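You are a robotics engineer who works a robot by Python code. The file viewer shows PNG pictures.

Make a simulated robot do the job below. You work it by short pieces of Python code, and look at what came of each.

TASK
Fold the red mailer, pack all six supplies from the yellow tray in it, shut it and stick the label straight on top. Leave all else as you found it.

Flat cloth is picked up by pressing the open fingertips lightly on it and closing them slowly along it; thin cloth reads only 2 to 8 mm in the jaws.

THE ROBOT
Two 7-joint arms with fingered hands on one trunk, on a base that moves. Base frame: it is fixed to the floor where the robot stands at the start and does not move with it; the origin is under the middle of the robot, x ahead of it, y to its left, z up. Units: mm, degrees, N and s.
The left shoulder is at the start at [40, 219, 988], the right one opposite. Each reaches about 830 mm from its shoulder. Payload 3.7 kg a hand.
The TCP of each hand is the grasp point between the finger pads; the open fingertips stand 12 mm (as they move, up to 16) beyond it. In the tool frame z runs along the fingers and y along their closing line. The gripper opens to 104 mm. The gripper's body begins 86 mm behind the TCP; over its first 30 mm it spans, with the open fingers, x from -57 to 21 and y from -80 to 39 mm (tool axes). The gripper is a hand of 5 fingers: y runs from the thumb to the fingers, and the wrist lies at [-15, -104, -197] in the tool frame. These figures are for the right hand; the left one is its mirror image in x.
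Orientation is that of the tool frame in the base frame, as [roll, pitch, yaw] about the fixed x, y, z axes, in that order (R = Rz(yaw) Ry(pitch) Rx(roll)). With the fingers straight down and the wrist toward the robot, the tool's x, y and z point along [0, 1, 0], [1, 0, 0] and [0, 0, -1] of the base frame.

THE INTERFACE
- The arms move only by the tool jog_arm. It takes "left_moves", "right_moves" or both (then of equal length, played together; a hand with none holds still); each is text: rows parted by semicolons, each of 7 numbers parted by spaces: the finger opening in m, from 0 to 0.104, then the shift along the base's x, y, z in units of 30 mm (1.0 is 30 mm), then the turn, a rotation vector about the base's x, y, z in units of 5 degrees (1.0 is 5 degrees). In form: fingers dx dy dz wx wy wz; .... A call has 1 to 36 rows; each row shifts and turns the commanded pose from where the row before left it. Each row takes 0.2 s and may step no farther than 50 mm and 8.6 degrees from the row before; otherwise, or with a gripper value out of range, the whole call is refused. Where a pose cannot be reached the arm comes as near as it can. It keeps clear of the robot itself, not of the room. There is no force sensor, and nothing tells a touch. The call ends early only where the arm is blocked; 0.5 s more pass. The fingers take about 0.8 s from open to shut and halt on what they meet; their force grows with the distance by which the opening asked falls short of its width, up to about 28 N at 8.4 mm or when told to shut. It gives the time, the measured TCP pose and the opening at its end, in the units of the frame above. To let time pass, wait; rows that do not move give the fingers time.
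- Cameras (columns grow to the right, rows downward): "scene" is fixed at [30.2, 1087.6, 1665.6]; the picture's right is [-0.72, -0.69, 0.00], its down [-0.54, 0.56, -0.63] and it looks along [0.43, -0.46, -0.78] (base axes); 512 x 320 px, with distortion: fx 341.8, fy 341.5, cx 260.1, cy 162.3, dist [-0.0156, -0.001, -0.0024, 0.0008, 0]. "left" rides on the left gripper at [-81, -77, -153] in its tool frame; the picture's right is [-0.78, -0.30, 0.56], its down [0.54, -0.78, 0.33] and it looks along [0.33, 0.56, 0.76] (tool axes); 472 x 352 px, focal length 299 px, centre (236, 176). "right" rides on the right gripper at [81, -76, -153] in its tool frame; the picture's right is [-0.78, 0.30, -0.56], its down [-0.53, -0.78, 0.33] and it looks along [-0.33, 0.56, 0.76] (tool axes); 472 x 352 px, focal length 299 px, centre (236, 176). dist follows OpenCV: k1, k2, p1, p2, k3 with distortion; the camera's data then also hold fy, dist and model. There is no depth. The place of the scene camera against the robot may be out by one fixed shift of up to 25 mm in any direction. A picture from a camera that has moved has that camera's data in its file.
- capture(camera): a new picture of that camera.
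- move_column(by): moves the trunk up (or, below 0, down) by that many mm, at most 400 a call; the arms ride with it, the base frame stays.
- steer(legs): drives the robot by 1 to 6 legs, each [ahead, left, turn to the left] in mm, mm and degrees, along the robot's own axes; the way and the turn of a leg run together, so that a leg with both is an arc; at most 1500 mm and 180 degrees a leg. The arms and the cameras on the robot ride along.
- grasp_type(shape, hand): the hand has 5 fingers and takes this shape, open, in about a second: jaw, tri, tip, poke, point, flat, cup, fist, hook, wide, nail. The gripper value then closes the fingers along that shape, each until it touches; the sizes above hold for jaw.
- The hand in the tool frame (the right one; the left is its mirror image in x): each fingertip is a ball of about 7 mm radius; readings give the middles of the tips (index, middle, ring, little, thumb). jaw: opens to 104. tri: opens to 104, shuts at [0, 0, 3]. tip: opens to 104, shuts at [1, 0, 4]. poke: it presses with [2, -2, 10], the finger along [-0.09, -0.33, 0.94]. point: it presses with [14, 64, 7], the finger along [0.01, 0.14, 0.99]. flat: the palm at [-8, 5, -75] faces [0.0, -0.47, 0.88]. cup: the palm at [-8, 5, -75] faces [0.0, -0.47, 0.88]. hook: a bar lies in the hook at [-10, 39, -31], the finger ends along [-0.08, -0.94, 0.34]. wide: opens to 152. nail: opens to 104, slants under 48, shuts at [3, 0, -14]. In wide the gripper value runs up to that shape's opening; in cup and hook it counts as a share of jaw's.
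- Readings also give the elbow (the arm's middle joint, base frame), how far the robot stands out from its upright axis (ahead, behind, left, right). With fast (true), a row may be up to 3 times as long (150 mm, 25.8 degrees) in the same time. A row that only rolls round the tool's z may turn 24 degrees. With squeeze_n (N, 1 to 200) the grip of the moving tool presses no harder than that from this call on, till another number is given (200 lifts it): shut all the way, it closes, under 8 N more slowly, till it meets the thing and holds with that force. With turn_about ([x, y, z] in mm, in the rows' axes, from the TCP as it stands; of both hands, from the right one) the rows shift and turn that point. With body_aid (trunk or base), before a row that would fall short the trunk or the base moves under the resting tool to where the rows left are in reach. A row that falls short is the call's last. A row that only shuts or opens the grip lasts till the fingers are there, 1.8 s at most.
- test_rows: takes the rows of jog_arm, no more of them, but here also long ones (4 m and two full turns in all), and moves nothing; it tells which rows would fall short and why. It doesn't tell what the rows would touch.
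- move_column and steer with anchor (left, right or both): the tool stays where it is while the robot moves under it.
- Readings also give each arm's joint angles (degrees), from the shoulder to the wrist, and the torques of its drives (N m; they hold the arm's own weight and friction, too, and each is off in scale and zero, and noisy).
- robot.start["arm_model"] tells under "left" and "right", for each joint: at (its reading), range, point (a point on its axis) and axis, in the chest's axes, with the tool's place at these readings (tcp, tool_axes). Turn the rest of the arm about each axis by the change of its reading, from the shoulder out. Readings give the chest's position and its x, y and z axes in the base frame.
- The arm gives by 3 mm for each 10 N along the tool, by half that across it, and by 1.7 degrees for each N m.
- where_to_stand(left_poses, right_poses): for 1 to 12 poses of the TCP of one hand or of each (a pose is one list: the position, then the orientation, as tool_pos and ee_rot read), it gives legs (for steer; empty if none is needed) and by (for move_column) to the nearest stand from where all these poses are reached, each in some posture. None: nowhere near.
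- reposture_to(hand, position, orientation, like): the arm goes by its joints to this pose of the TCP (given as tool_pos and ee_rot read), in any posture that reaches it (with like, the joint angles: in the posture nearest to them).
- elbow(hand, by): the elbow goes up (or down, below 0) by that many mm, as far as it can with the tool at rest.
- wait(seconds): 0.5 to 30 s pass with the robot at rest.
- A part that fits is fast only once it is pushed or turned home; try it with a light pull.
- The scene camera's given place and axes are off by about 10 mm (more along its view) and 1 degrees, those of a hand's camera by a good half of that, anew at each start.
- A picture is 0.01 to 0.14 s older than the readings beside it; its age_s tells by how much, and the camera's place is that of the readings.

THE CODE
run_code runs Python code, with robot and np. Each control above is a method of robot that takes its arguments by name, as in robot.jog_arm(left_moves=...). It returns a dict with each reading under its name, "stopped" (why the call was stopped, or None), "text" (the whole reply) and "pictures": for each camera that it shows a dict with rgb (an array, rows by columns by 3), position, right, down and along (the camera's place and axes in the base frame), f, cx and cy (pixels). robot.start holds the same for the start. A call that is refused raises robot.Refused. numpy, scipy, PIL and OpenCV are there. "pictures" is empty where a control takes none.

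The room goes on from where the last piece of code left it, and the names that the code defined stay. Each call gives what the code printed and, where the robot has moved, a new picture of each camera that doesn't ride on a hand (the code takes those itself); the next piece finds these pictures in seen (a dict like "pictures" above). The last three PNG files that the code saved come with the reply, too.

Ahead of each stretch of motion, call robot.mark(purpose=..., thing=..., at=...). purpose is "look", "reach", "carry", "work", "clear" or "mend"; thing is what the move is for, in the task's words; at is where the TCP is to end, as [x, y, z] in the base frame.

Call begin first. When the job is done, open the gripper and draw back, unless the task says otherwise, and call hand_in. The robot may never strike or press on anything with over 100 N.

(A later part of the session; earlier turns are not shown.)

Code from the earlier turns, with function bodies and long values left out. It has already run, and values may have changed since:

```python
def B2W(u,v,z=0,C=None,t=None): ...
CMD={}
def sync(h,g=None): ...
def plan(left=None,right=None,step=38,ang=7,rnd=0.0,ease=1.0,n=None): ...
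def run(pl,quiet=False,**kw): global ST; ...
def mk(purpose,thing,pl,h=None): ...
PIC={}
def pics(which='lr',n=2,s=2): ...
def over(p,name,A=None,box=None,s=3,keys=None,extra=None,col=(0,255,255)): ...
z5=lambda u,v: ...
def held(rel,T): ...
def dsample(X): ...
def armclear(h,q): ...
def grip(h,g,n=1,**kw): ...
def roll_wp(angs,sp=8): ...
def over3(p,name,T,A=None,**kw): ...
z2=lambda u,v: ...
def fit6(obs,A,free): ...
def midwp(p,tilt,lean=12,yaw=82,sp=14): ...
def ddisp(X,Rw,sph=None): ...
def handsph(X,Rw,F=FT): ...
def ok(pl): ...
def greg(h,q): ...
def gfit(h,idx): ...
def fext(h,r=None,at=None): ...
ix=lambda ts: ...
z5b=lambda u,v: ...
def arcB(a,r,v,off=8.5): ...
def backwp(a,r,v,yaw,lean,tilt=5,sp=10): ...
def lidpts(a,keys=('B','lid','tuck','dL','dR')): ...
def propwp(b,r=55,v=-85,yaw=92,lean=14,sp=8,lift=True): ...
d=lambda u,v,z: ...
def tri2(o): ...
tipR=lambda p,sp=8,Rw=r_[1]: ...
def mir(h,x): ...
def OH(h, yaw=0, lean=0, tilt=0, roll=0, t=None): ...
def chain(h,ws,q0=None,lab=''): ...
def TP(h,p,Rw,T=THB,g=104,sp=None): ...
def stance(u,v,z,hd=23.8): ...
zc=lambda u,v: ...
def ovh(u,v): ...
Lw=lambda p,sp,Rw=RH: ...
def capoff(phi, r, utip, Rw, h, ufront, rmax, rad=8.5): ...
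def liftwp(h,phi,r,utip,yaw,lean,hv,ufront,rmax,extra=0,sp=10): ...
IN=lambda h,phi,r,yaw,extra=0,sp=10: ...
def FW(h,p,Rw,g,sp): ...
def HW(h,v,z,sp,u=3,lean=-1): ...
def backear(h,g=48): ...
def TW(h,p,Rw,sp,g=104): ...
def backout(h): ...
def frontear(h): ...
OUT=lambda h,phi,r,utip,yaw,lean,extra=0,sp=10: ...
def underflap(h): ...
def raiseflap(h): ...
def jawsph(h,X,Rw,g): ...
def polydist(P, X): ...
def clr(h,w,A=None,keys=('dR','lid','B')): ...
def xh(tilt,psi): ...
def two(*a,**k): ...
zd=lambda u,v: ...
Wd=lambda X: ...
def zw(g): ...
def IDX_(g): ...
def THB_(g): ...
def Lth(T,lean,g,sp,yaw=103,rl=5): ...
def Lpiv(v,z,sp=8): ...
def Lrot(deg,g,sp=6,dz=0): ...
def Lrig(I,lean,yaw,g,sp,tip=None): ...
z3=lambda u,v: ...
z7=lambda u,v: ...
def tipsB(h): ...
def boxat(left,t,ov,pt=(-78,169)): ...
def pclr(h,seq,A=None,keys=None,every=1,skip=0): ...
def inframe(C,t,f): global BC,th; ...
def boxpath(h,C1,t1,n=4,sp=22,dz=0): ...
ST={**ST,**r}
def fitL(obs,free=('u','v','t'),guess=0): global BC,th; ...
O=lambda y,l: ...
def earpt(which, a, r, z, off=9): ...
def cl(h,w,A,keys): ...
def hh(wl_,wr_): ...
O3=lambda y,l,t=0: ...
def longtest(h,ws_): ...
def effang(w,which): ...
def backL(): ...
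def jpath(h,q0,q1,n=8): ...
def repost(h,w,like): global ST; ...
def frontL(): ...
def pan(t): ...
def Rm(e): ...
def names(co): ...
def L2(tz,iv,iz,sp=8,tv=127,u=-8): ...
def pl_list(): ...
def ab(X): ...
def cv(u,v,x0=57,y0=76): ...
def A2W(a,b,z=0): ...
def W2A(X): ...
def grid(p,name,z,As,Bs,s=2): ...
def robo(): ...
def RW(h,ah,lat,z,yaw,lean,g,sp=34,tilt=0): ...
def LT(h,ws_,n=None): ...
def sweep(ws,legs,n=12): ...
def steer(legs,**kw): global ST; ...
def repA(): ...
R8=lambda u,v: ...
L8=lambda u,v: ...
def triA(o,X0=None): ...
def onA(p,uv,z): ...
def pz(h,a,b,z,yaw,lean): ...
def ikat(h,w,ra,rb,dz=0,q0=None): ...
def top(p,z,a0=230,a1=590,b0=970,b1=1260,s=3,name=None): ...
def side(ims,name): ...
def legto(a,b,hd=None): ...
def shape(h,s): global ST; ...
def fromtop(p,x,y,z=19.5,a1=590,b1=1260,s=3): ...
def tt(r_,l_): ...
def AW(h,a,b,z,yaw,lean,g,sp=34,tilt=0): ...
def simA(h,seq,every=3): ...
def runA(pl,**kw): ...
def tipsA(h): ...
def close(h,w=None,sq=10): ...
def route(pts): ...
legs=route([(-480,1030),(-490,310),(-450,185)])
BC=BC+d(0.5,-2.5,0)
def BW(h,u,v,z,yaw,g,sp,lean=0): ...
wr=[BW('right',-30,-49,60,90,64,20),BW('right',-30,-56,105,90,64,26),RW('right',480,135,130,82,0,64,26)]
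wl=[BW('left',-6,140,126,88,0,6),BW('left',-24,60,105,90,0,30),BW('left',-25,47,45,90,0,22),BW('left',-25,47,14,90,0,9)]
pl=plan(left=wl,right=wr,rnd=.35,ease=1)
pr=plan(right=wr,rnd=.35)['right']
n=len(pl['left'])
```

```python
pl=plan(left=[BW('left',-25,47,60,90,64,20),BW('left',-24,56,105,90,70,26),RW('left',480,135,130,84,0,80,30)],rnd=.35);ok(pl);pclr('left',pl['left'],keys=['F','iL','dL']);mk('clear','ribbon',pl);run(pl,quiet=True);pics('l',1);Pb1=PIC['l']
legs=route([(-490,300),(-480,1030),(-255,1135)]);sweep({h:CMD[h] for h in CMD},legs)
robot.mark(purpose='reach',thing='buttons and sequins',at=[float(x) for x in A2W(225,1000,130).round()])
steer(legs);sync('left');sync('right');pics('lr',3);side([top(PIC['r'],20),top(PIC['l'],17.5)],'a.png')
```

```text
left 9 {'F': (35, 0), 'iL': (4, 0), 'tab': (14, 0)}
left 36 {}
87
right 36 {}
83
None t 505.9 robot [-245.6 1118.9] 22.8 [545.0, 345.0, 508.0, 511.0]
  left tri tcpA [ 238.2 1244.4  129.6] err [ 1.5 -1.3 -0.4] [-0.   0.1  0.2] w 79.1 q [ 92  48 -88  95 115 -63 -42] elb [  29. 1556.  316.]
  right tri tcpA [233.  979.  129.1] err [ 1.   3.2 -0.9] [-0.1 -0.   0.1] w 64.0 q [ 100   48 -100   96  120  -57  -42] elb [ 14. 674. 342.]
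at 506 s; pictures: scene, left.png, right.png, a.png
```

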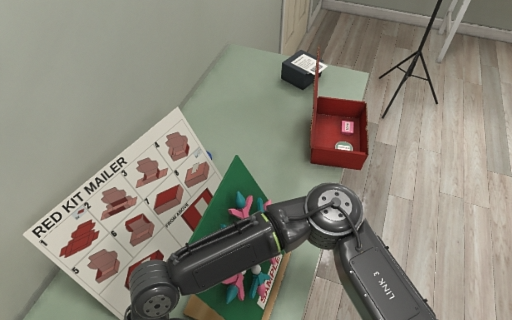

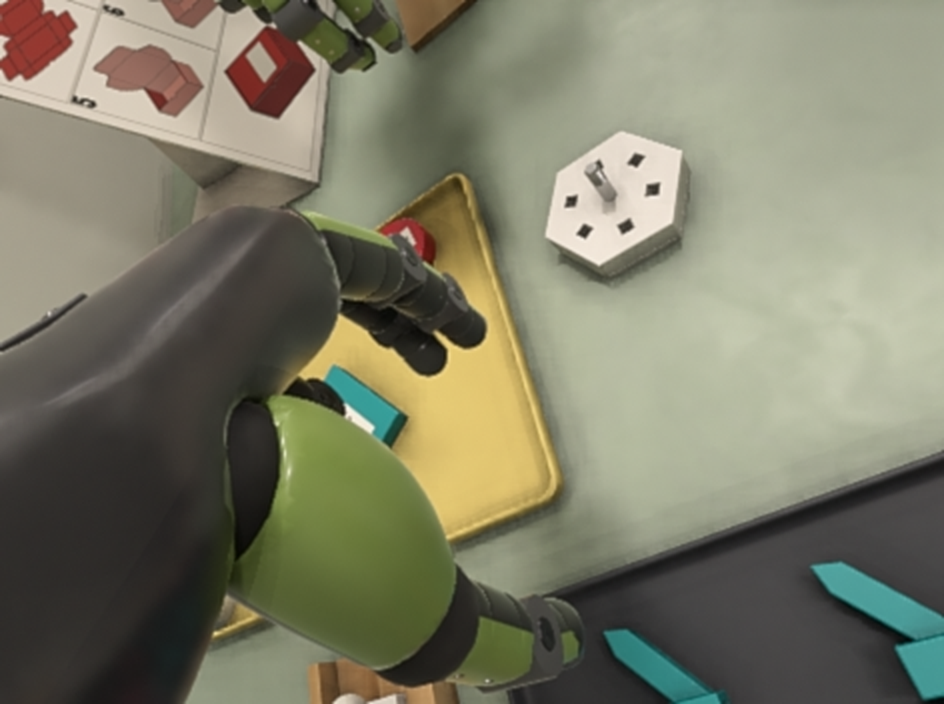

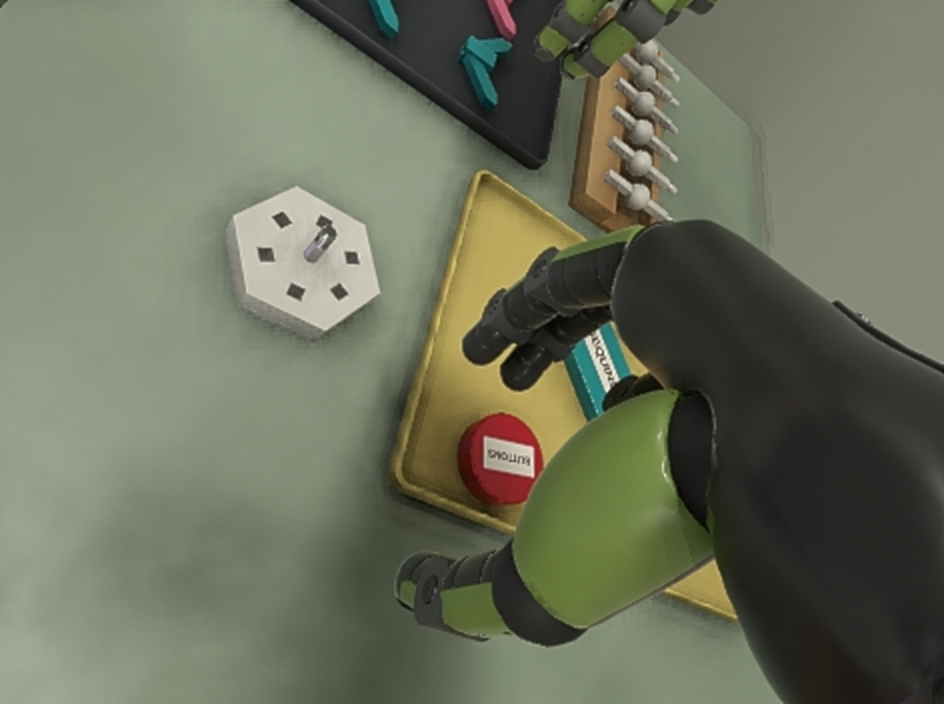

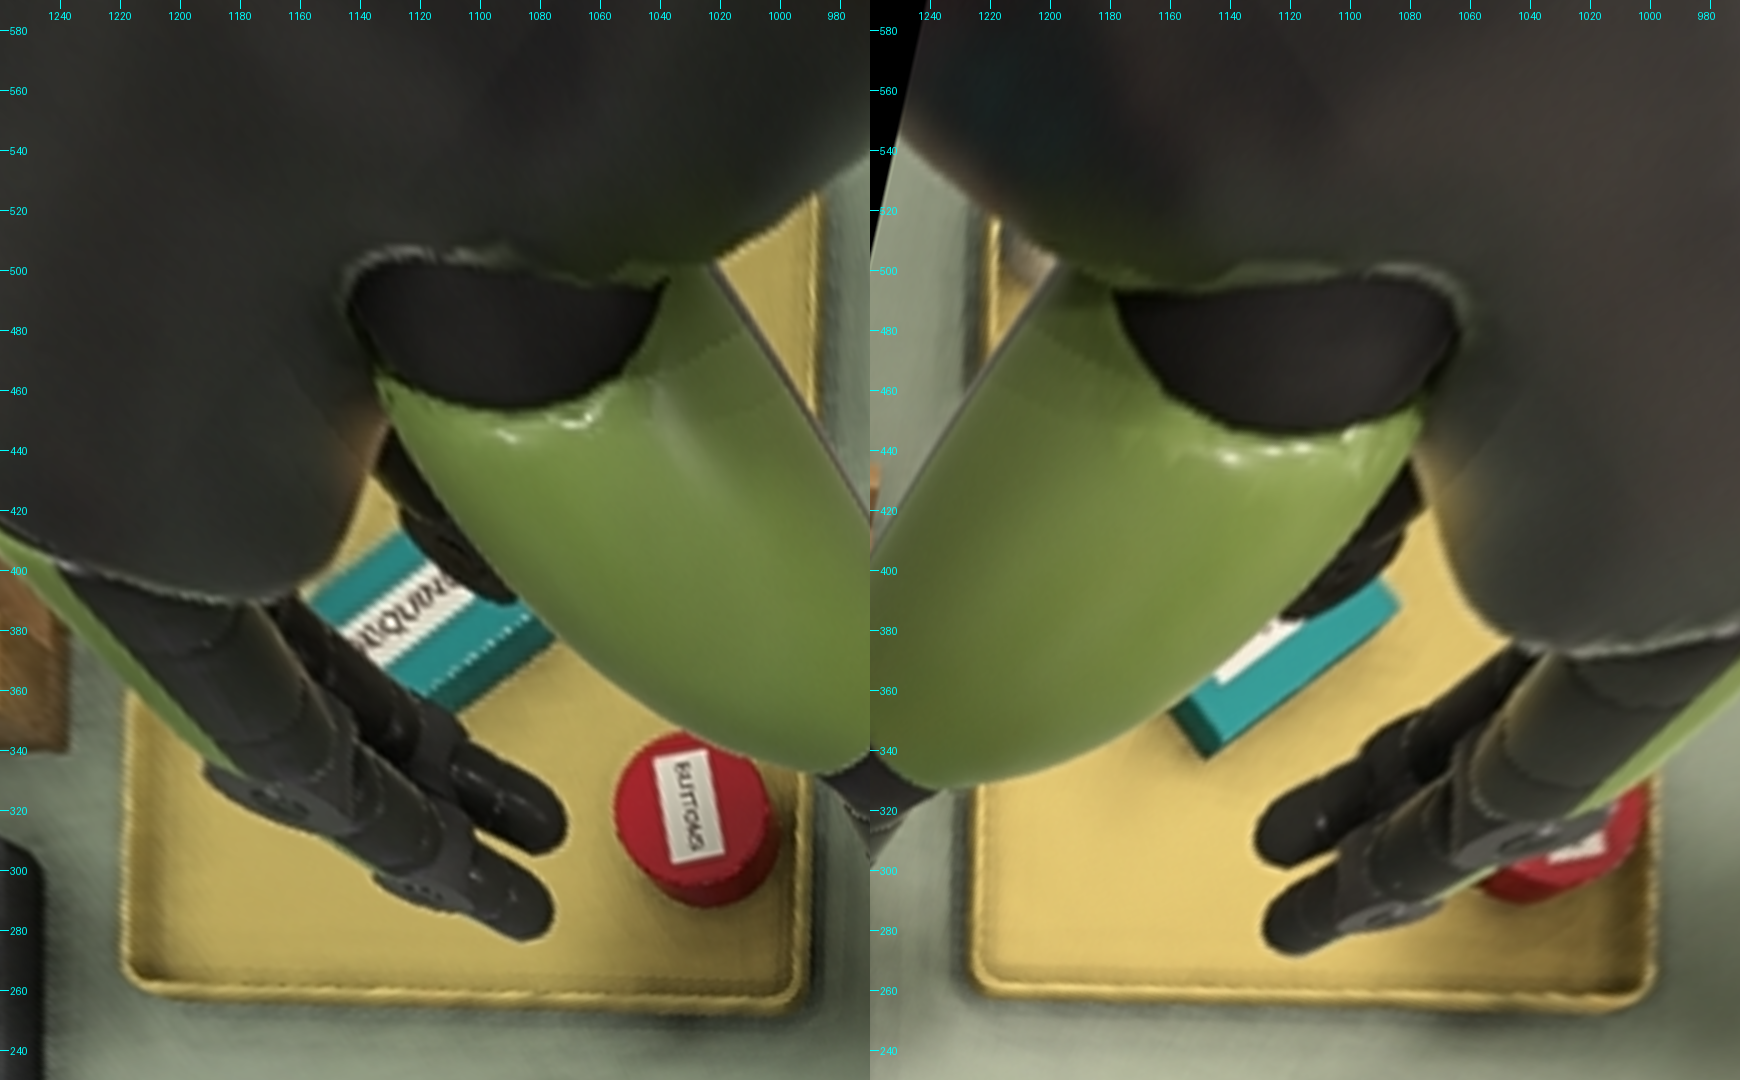

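```python
import inspect
pics('lrs')
```

```text
at 506 s; pictures: left.png, right.png, scene.png
```

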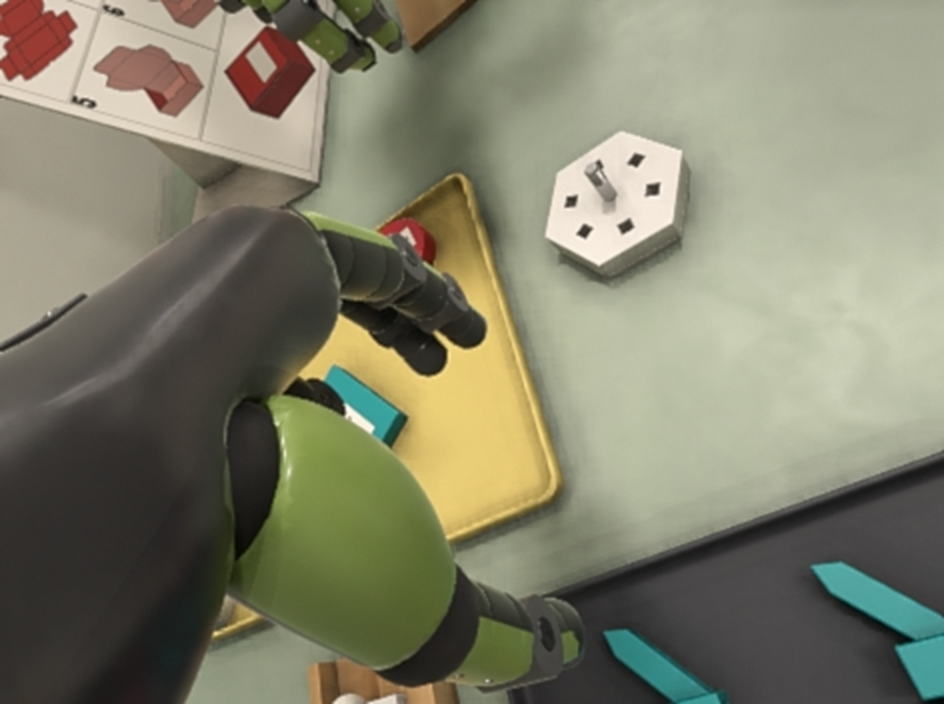

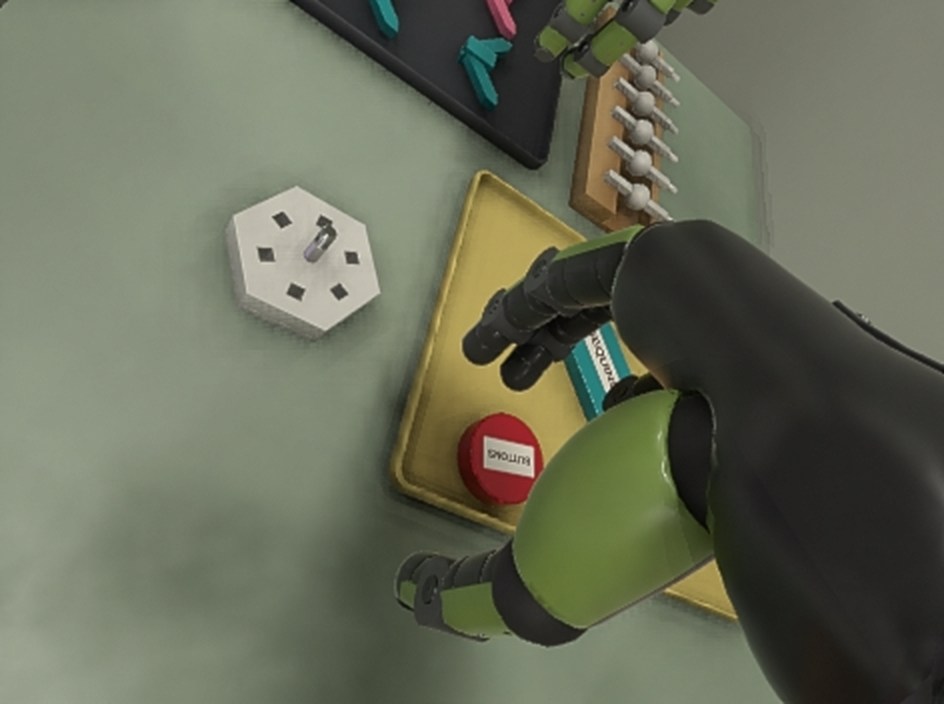

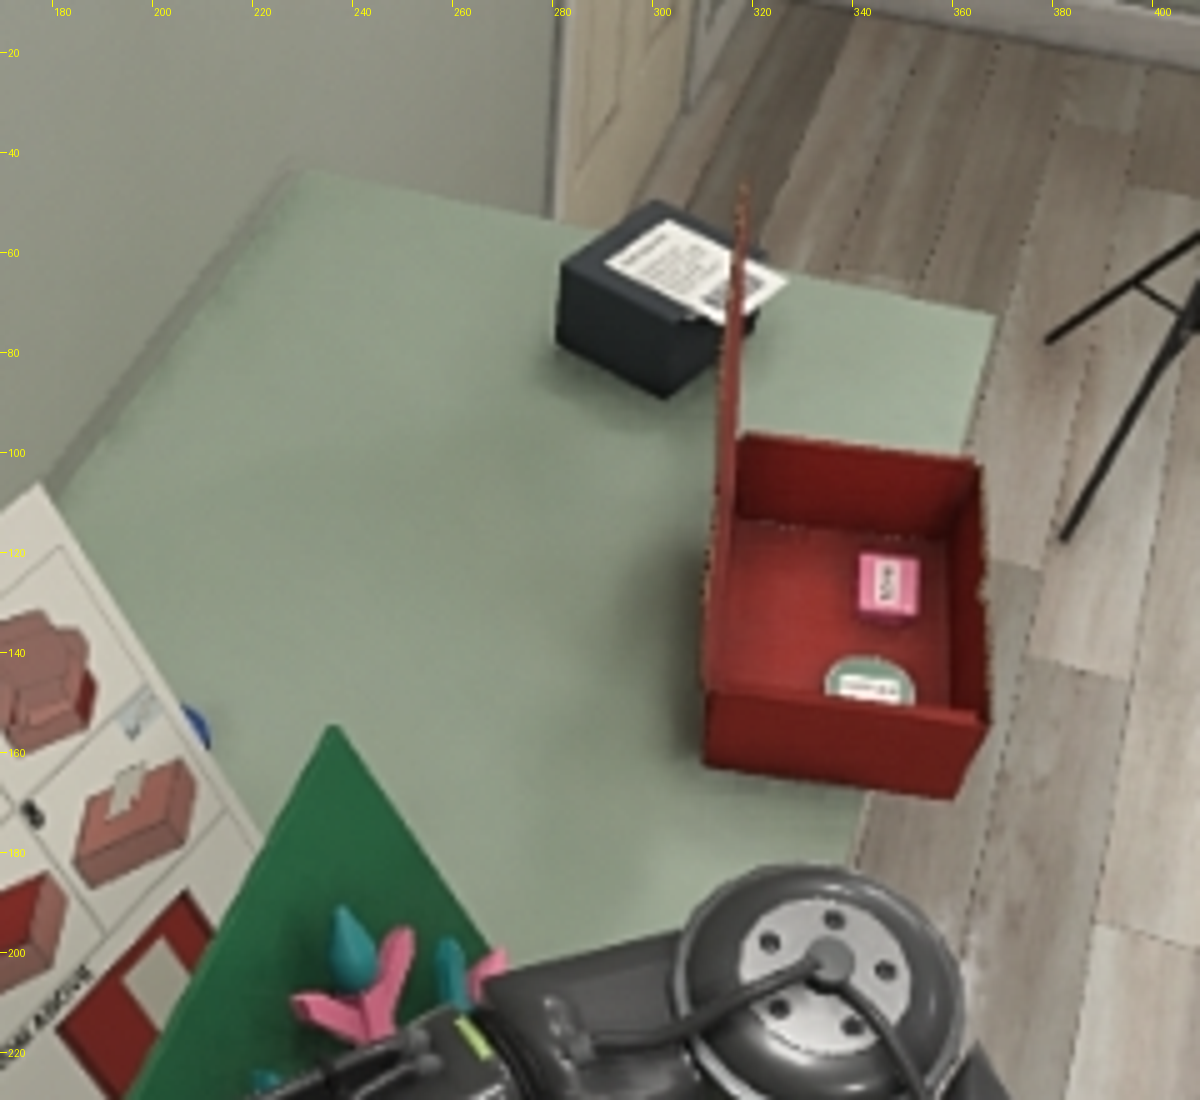

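```python
wr=[AW('right',300,1015,100,40,0,64,38),AW('right',321,1030,58,20,0,64,30)]
pl=plan(right=wr,rnd=20)
simA('right',pl['right'],3)
print([hh(CMD['left'],w) for w in pl['right']])
ok(pl);mk('reach','buttons',pl);runA(pl)
pics('r')
top(PIC['r'],21,250,400,970,1120,6,'t.png')
```

```text
   r 0 [ 89  47 -86  96 110 -62 -34] e0 elb [ 20. 673. 306.] smp 81
   r 3 [ 79  44 -76  98  87 -61  -6] e0 elb [ 29. 686. 264.] smp 84
   r 6 [ 75  38 -75  98  66 -62  22] e0 elb [ 44. 710. 244.] smp 91
   r 9 [ 73  32 -76  94  52 -67  42] e0 elb [ 60. 741. 230.] smp 93
[139, 138, 135, 135, 138, 138, 138, 128, 106, 95]
t 508.4
  left tri tcpA [ 238.2 1246.6  128.3] err [-0.   2.2 -1.3] [-0.1  0.   0. ] w 79.1 q [ 91  48 -88  95 115 -63 -42] elb [  29. 1556.  316.]
  right tri tcpA [ 320.2 1030.4   58.1] err [-0.8  0.4  0.1] [ 0.1  0.1 -0.1] w 64.0 q [ 103   29 -118   95   66  -43   60] elb [ 69. 754. 362.]
at 508 s; pictures: scene, right.png, t.png
```

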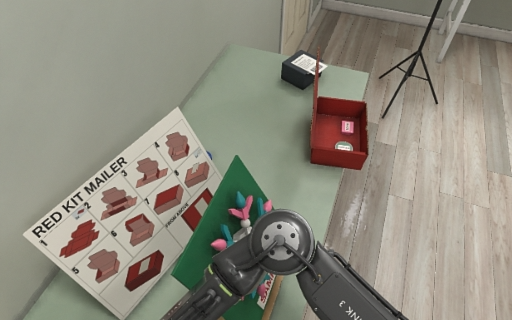

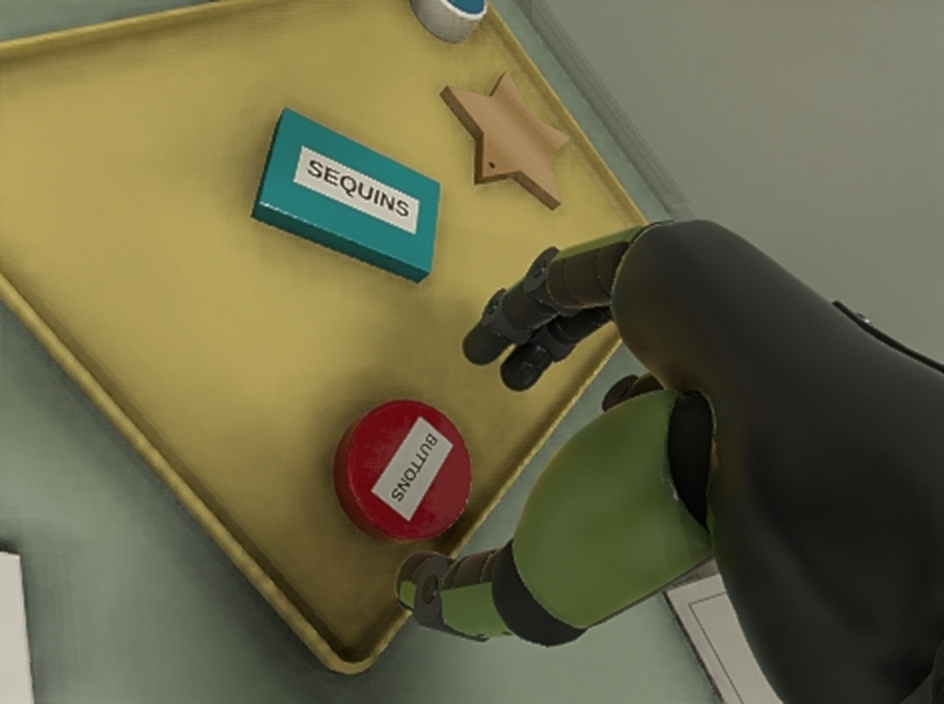

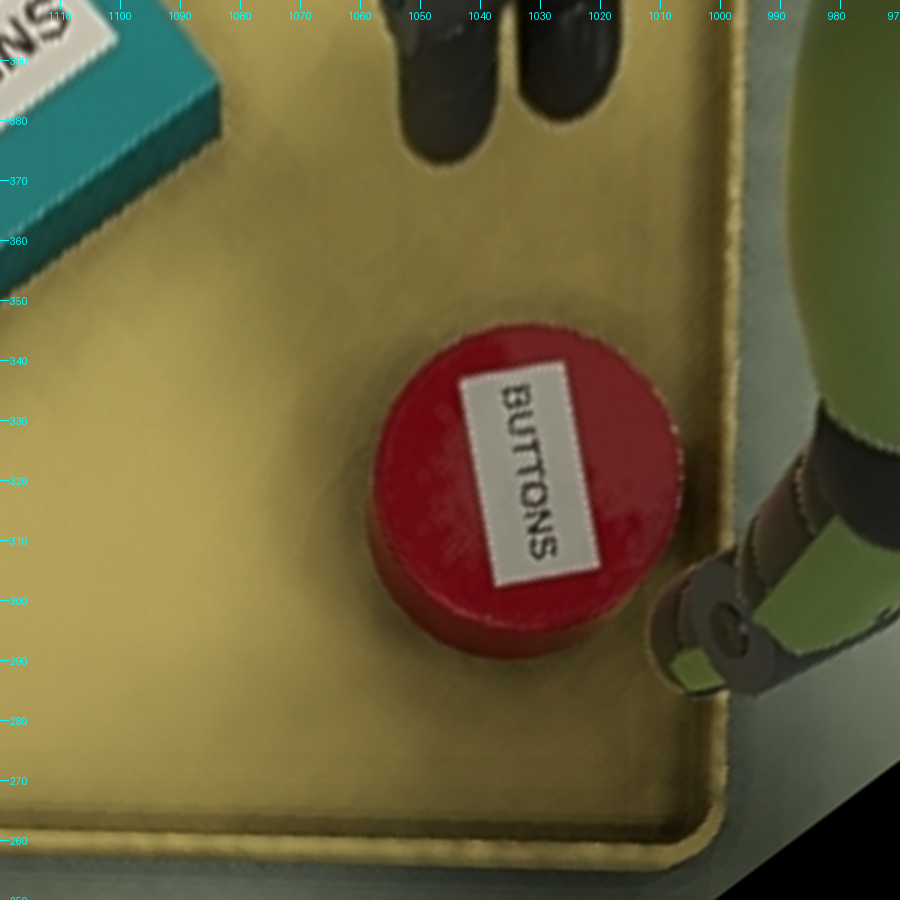

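```python
P_btn=PIC['r']
pl=plan(right=[AW('right',321,1031.5,18,20,0,64,18)])
mk('reach','buttons',pl);runA(pl)
print(tipsA('right'),fext('right').round(1))
close('right',sq=10)
pics('r')
top(P_btn,17,330,580,1030,1240,4,'t.png')
```

```text
t 509.5
  left tri tcpA [ 238.6 1244.9  130.3] err [0.4 0.5 0.7] [-0.1 -0.   0. ] w 79.1 q [ 91  48 -88  95 115 -63 -42] elb [  29. 1556.  316.]
  right tri tcpA [ 321.8 1030.    17.9] err [ 0.8 -1.5 -0.1] [ 0.1 -0.   0. ] w 64.0 q [  98   29 -118   93   60  -41   63] elb [ 76. 757. 342.]
[[ 355.5 1051.7   13.3]
 [ 361.6 1034.8   14.3]
 [ 284.1 1015.6   15. ]] [-1.4  0.5  1.1]
w 44.5 [[345.8, 1048.7, 14.0], [351.4, 1030.8, 14.0], [292.7, 1019.3, 15.2]] [-0.2  1.2 -0.4]
at 511 s; pictures: scene, right.png, t.png
```

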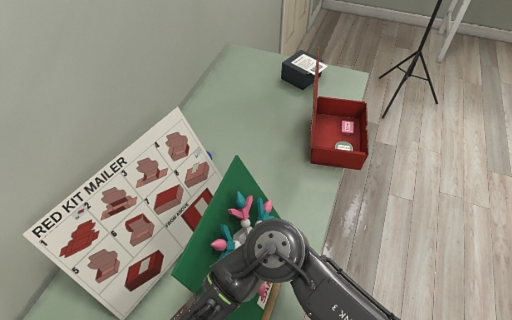

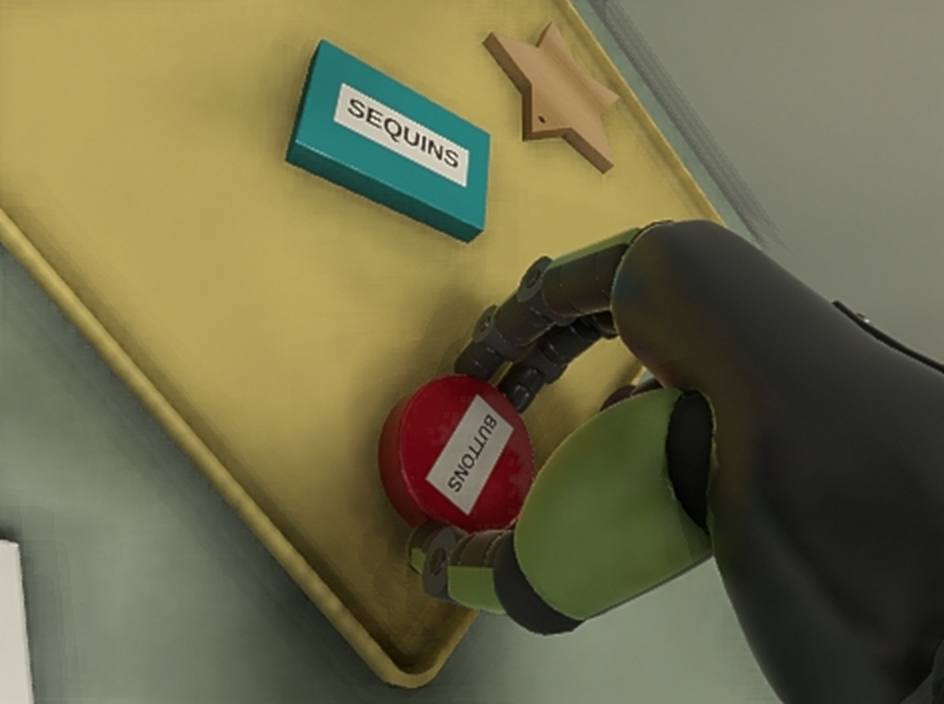

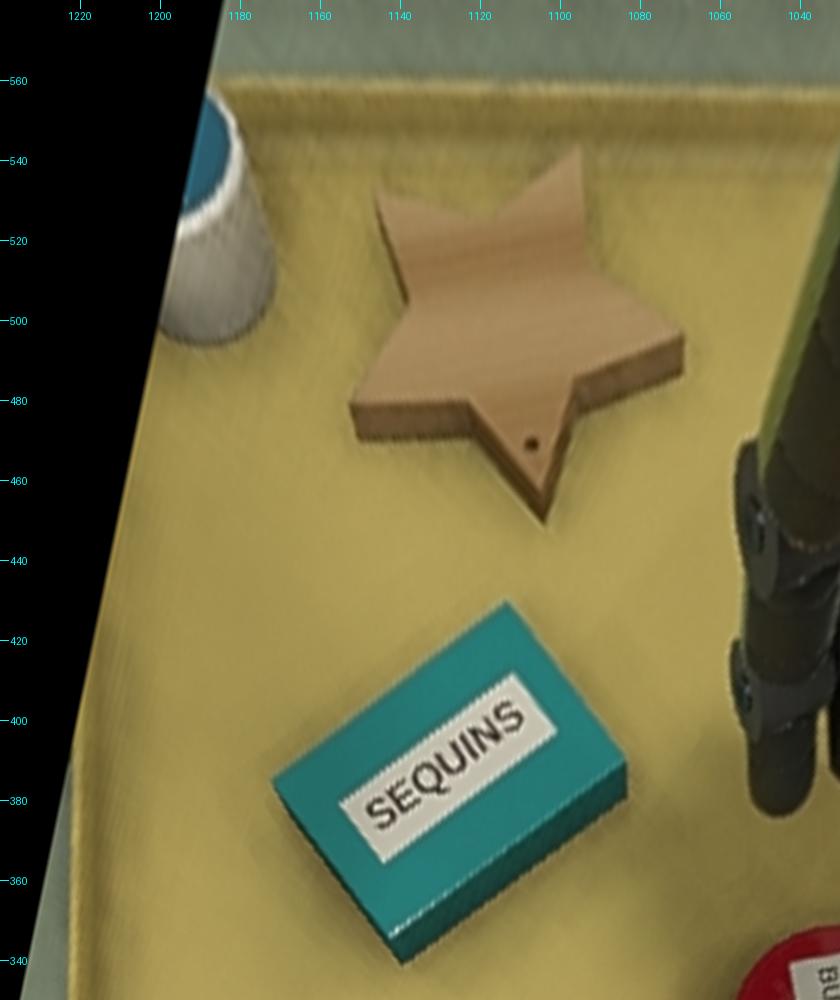

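```python
wr=[AW('right',321,1029,55,20,0,0,18),AW('right',290,1005,110,45,0,0,34),RW('right',480,135,130,82,0,0,34)]
cl_=CMD['left']
wl=[(cl_[0]+[0,0,1],cl_[1],cl_[2],0.4),AW('left',360,1160,105,58,0,86,36),AW('left',385,1128,58,52,0,86,30)]
pl=plan(left=wl,right=wr,rnd=0.5)
print([hh(a,(b[0],b[1],45)) for a,b in zip(pl['left'],pl['right'])])
simA('left',pl['left'],4);simA('right',pl['right'],4)
ok(pl);mk('carry','buttons',pl,'right');runA(pl)
pics('lr')
top(PIC['l'],19,320,450,1060,1200,6,'t.png')
```

```text
[85, 90, 105, 128, 113, 98, 89, 90, 104, 115, 110, 101]
   l 0 [ 85  47 -79  95 110 -68 -40] e0 elb [  35. 1553.  291.] smp 555
   l 4 [ 77  41 -68  90  99 -71 -32] e0 elb [  54. 1525.  259.] smp 533
   l 8 [ 77  24 -69  71  83 -65 -15] e0 elb [  96. 1444.  249.] smp 466
   l 11 [ 74  16 -68  61  75 -60 -11] e0 elb [ 103. 1401.  229.] smp 432
   r 0 [  86   32 -100   93   56  -52   54] e0 elb [ 70. 741. 286.] smp 97
   r 4 [ 79  39 -78  97  69 -61  22] e0 elb [ 45. 709. 261.] smp 94
   r 8 [ 76  44 -69  98  91 -67 -16] e0 elb [ 25. 685. 257.] smp 83
   r 11 [ 75  46 -65  96 102 -74 -35] e0 elb [ 19. 680. 255.] smp 76
t 514.6
  left tri tcpA [ 385.5 1127.1   58.9] err [ 0.5 -0.9  0.9] [-0.2 -0.1 -0.2] w 84.5 q [ 88  18 -97  62  98 -46 -10] elb [ 108. 1413.  299.]
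  right tri tcpA [232.9 976.3 128.3] err [ 0.9  0.5 -1.7] [ 0.2  0.1 -0. ] w 44.7 q [ 100   48 -101   96  121  -57  -43] elb [ 12. 675. 343.]
at 515 s; pictures: scene, left.png, right.png, t.png
```

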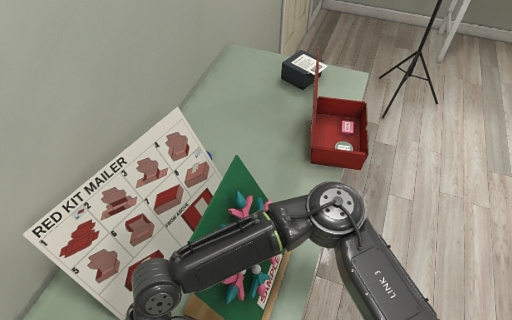

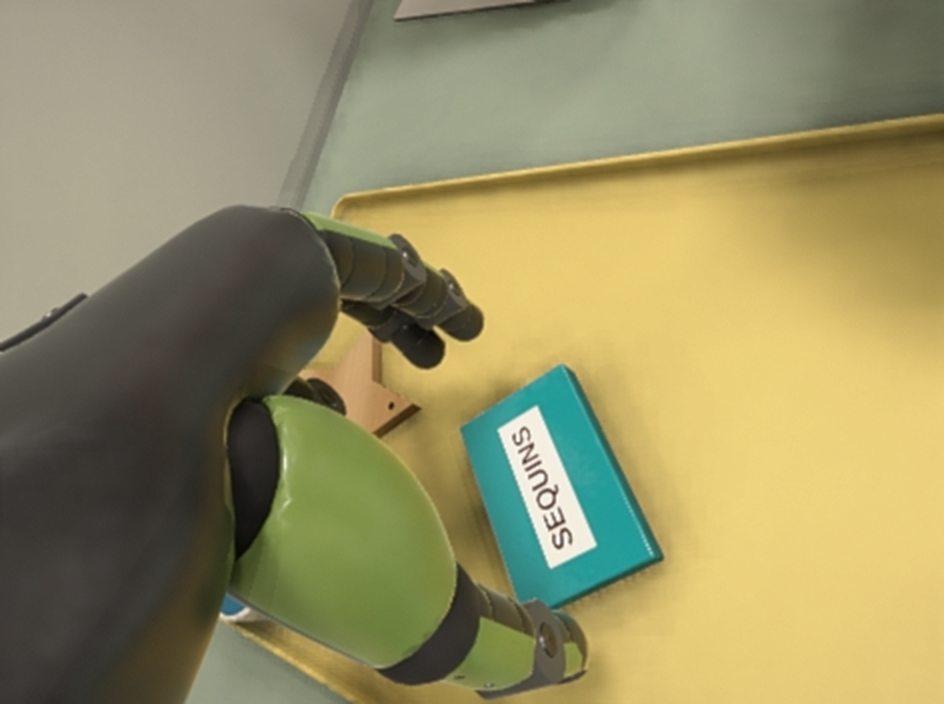

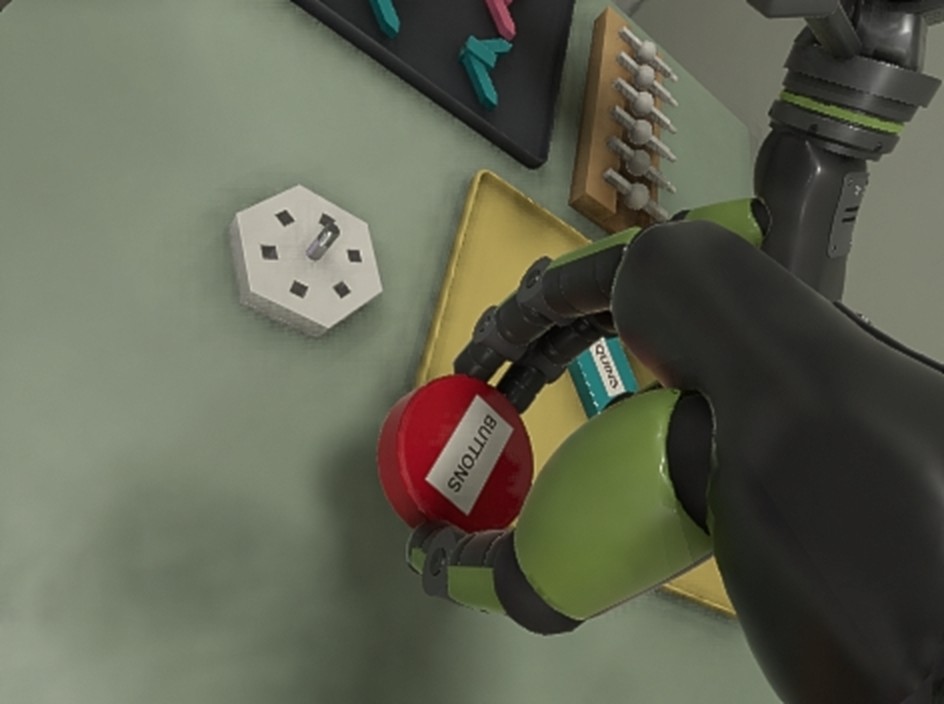

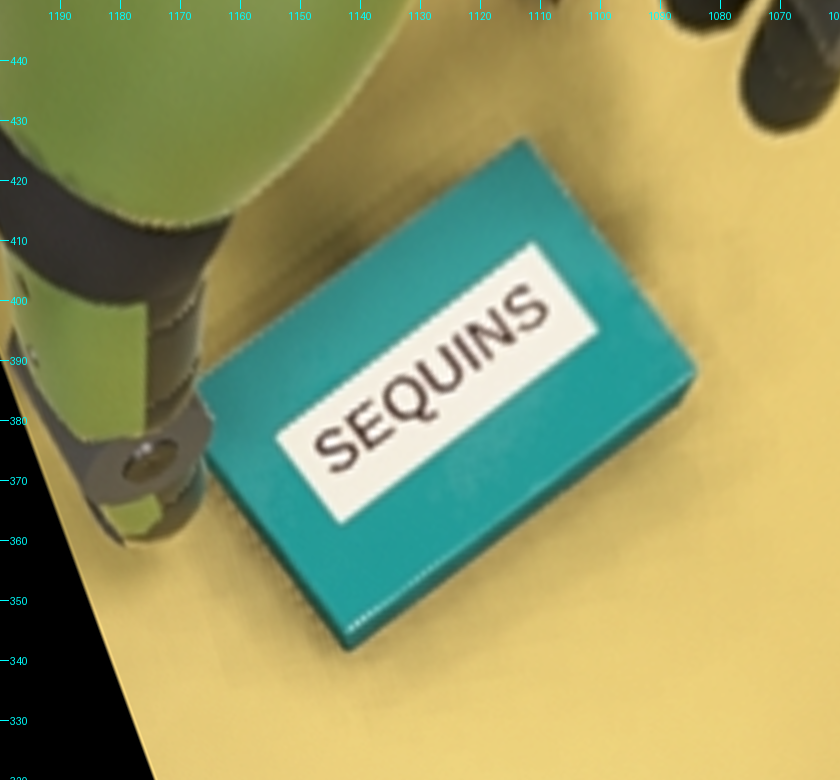

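```python
pl=plan(left=[AW('left',386,1127.3,17.5,53,0,86,18)])
mk('reach','sequins',pl);runA(pl)
print(tipsA('left'),fext('left').round(1))
close('left',sq=10)
pics('l')
```

```text
t 515.8
  left tri tcpA [ 386.1 1128.7   18.1] err [0.1 1.4 0.6] [-0.1  0.   0.2] w 84.5 q [ 83  17 -96  58  97 -43 -14] elb [ 110. 1402.  268.]
  right tri tcpA [232.9 976.4 128.3] err [ 0.8  0.7 -1.7] [ 0.2  0.1 -0. ] w 44.7 q [ 100   48 -101   96  121  -57  -43] elb [ 12. 675. 343.]
[[ 409.6 1082.5   14.2]
 [ 423.7 1094.    14.5]
 [ 356.5 1169.6   15.9]] [-0.6  0.5  1.1]
w 73.0 [[404.2, 1089.4, 14.4], [418.8, 1099.2, 14.2], [359.1, 1162.6, 14.6]] [ 0.  -0.6 -0.3]
at 517 s; pictures: scene, left.png
```

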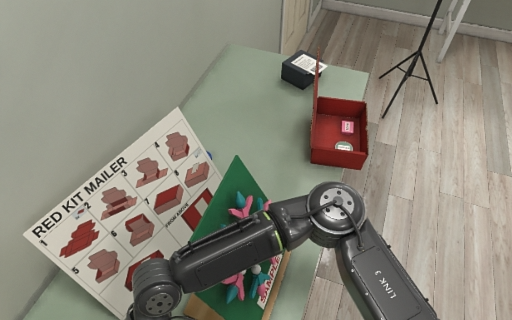

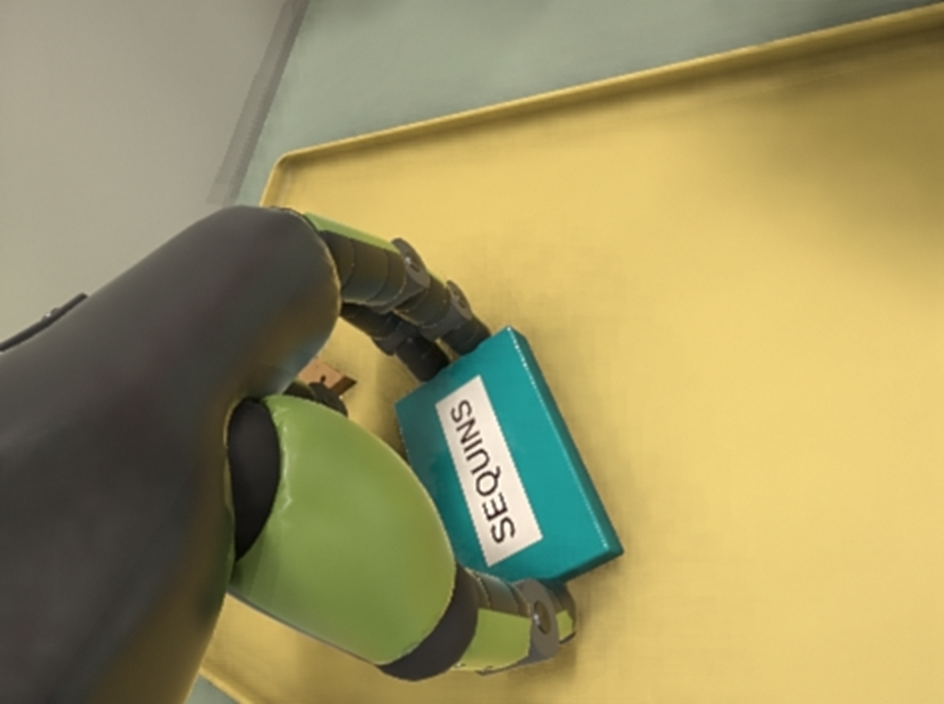

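```python
wl=[AW('left',386,1129,55,53,0,0,18),AW('left',330,1180,110,66,0,0,34),RW('left',480,135,130,84,0,0,34)]
pl=plan(left=wl,rnd=0.5)
ok(pl);mk('carry','sequins',pl);runA(pl)
pics('l')
```

```text
t 519.9
  left tri tcpA [ 235.6 1247.5  129.4] err [-1.   1.8 -0.6] [-0.2 -0.1 -0. ] w 71.4 q [ 91  48 -88  96 115 -63 -42] elb [  28. 1555.  314.]
  right tri tcpA [232.5 976.4 128.8] err [ 0.5  0.6 -1.2] [ 0.2  0.1 -0. ] w 43.9 q [ 100   48 -101   96  121  -56  -43] elb [ 12. 672. 345.]
at 520 s; pictures: scene, left.png
```

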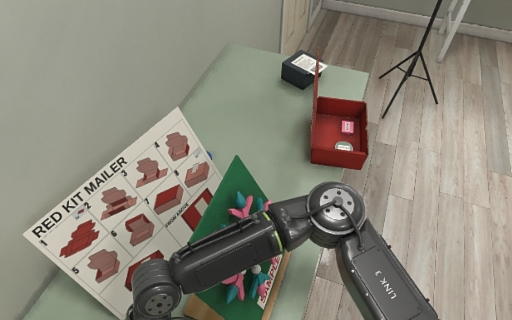

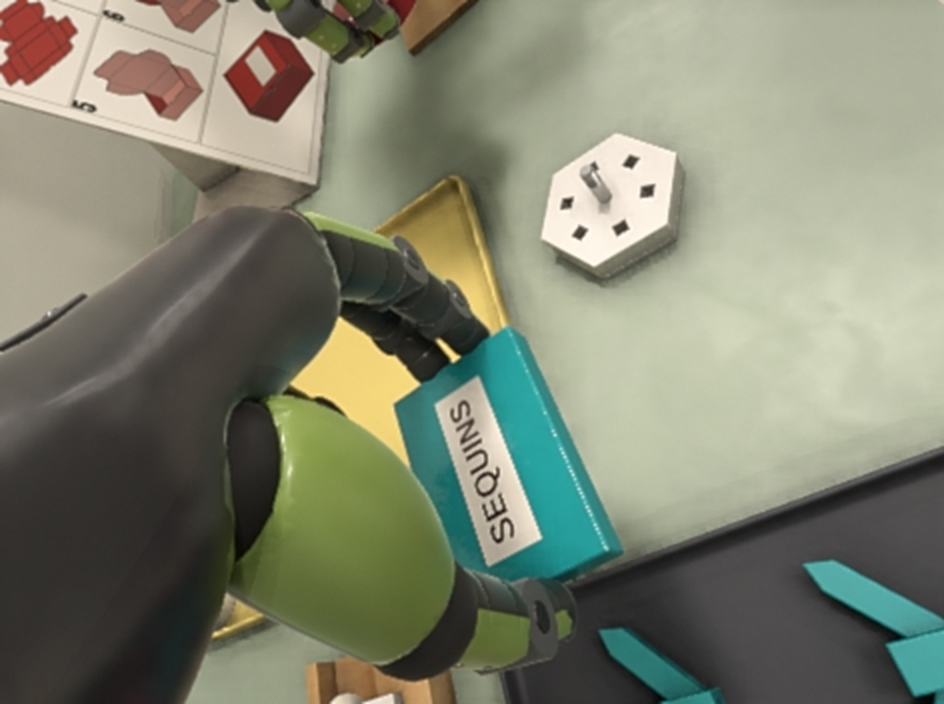

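```python
legs=route([(-480,1030),(-490,310),(-450,185)]);print(np.round(legs))
sweep({h:(CMD[h][0],CMD[h][1],ST[h+'_grip_width']) for h in('left','right')},legs)
robot.mark(purpose='carry',thing='buttons and sequins',at=[float(x) for x in A2W(30,50,130).round()])
steer(legs);sync('left');sync('right')
pics('lrs')
```

```text
[[-233.  -93.    0.]
 [   2. -720.    0.]
 [  42. -124.    0.]]
left 36 {'lid': (19, 35), 'dL': (16, 35), 'tuck': (30, 35)}
79
right 36 {}
82
None t 527.0 robot [-437.3  186.8] 24.5 [544.0, 345.0, 509.0, 514.0]
  left tri tcpA [ 40.8 320.7 129.2] err [-0.1 -7.2 -0.8] [-0.3  0.1 -0.2] w 68.4 q [ 91  48 -88  96 114 -63 -42] elb [-173.  629.  314.]
  right tri tcpA [ 44.   51.5 129.1] err [-0.4 -6.4 -0.9] [ 0.2  0.2 -0.2] w 43.7 q [ 100   48 -101   96  121  -56  -43] elb [-170. -256.  345.]
at 527 s; pictures: scene, left.png, right.png, scene.png
```

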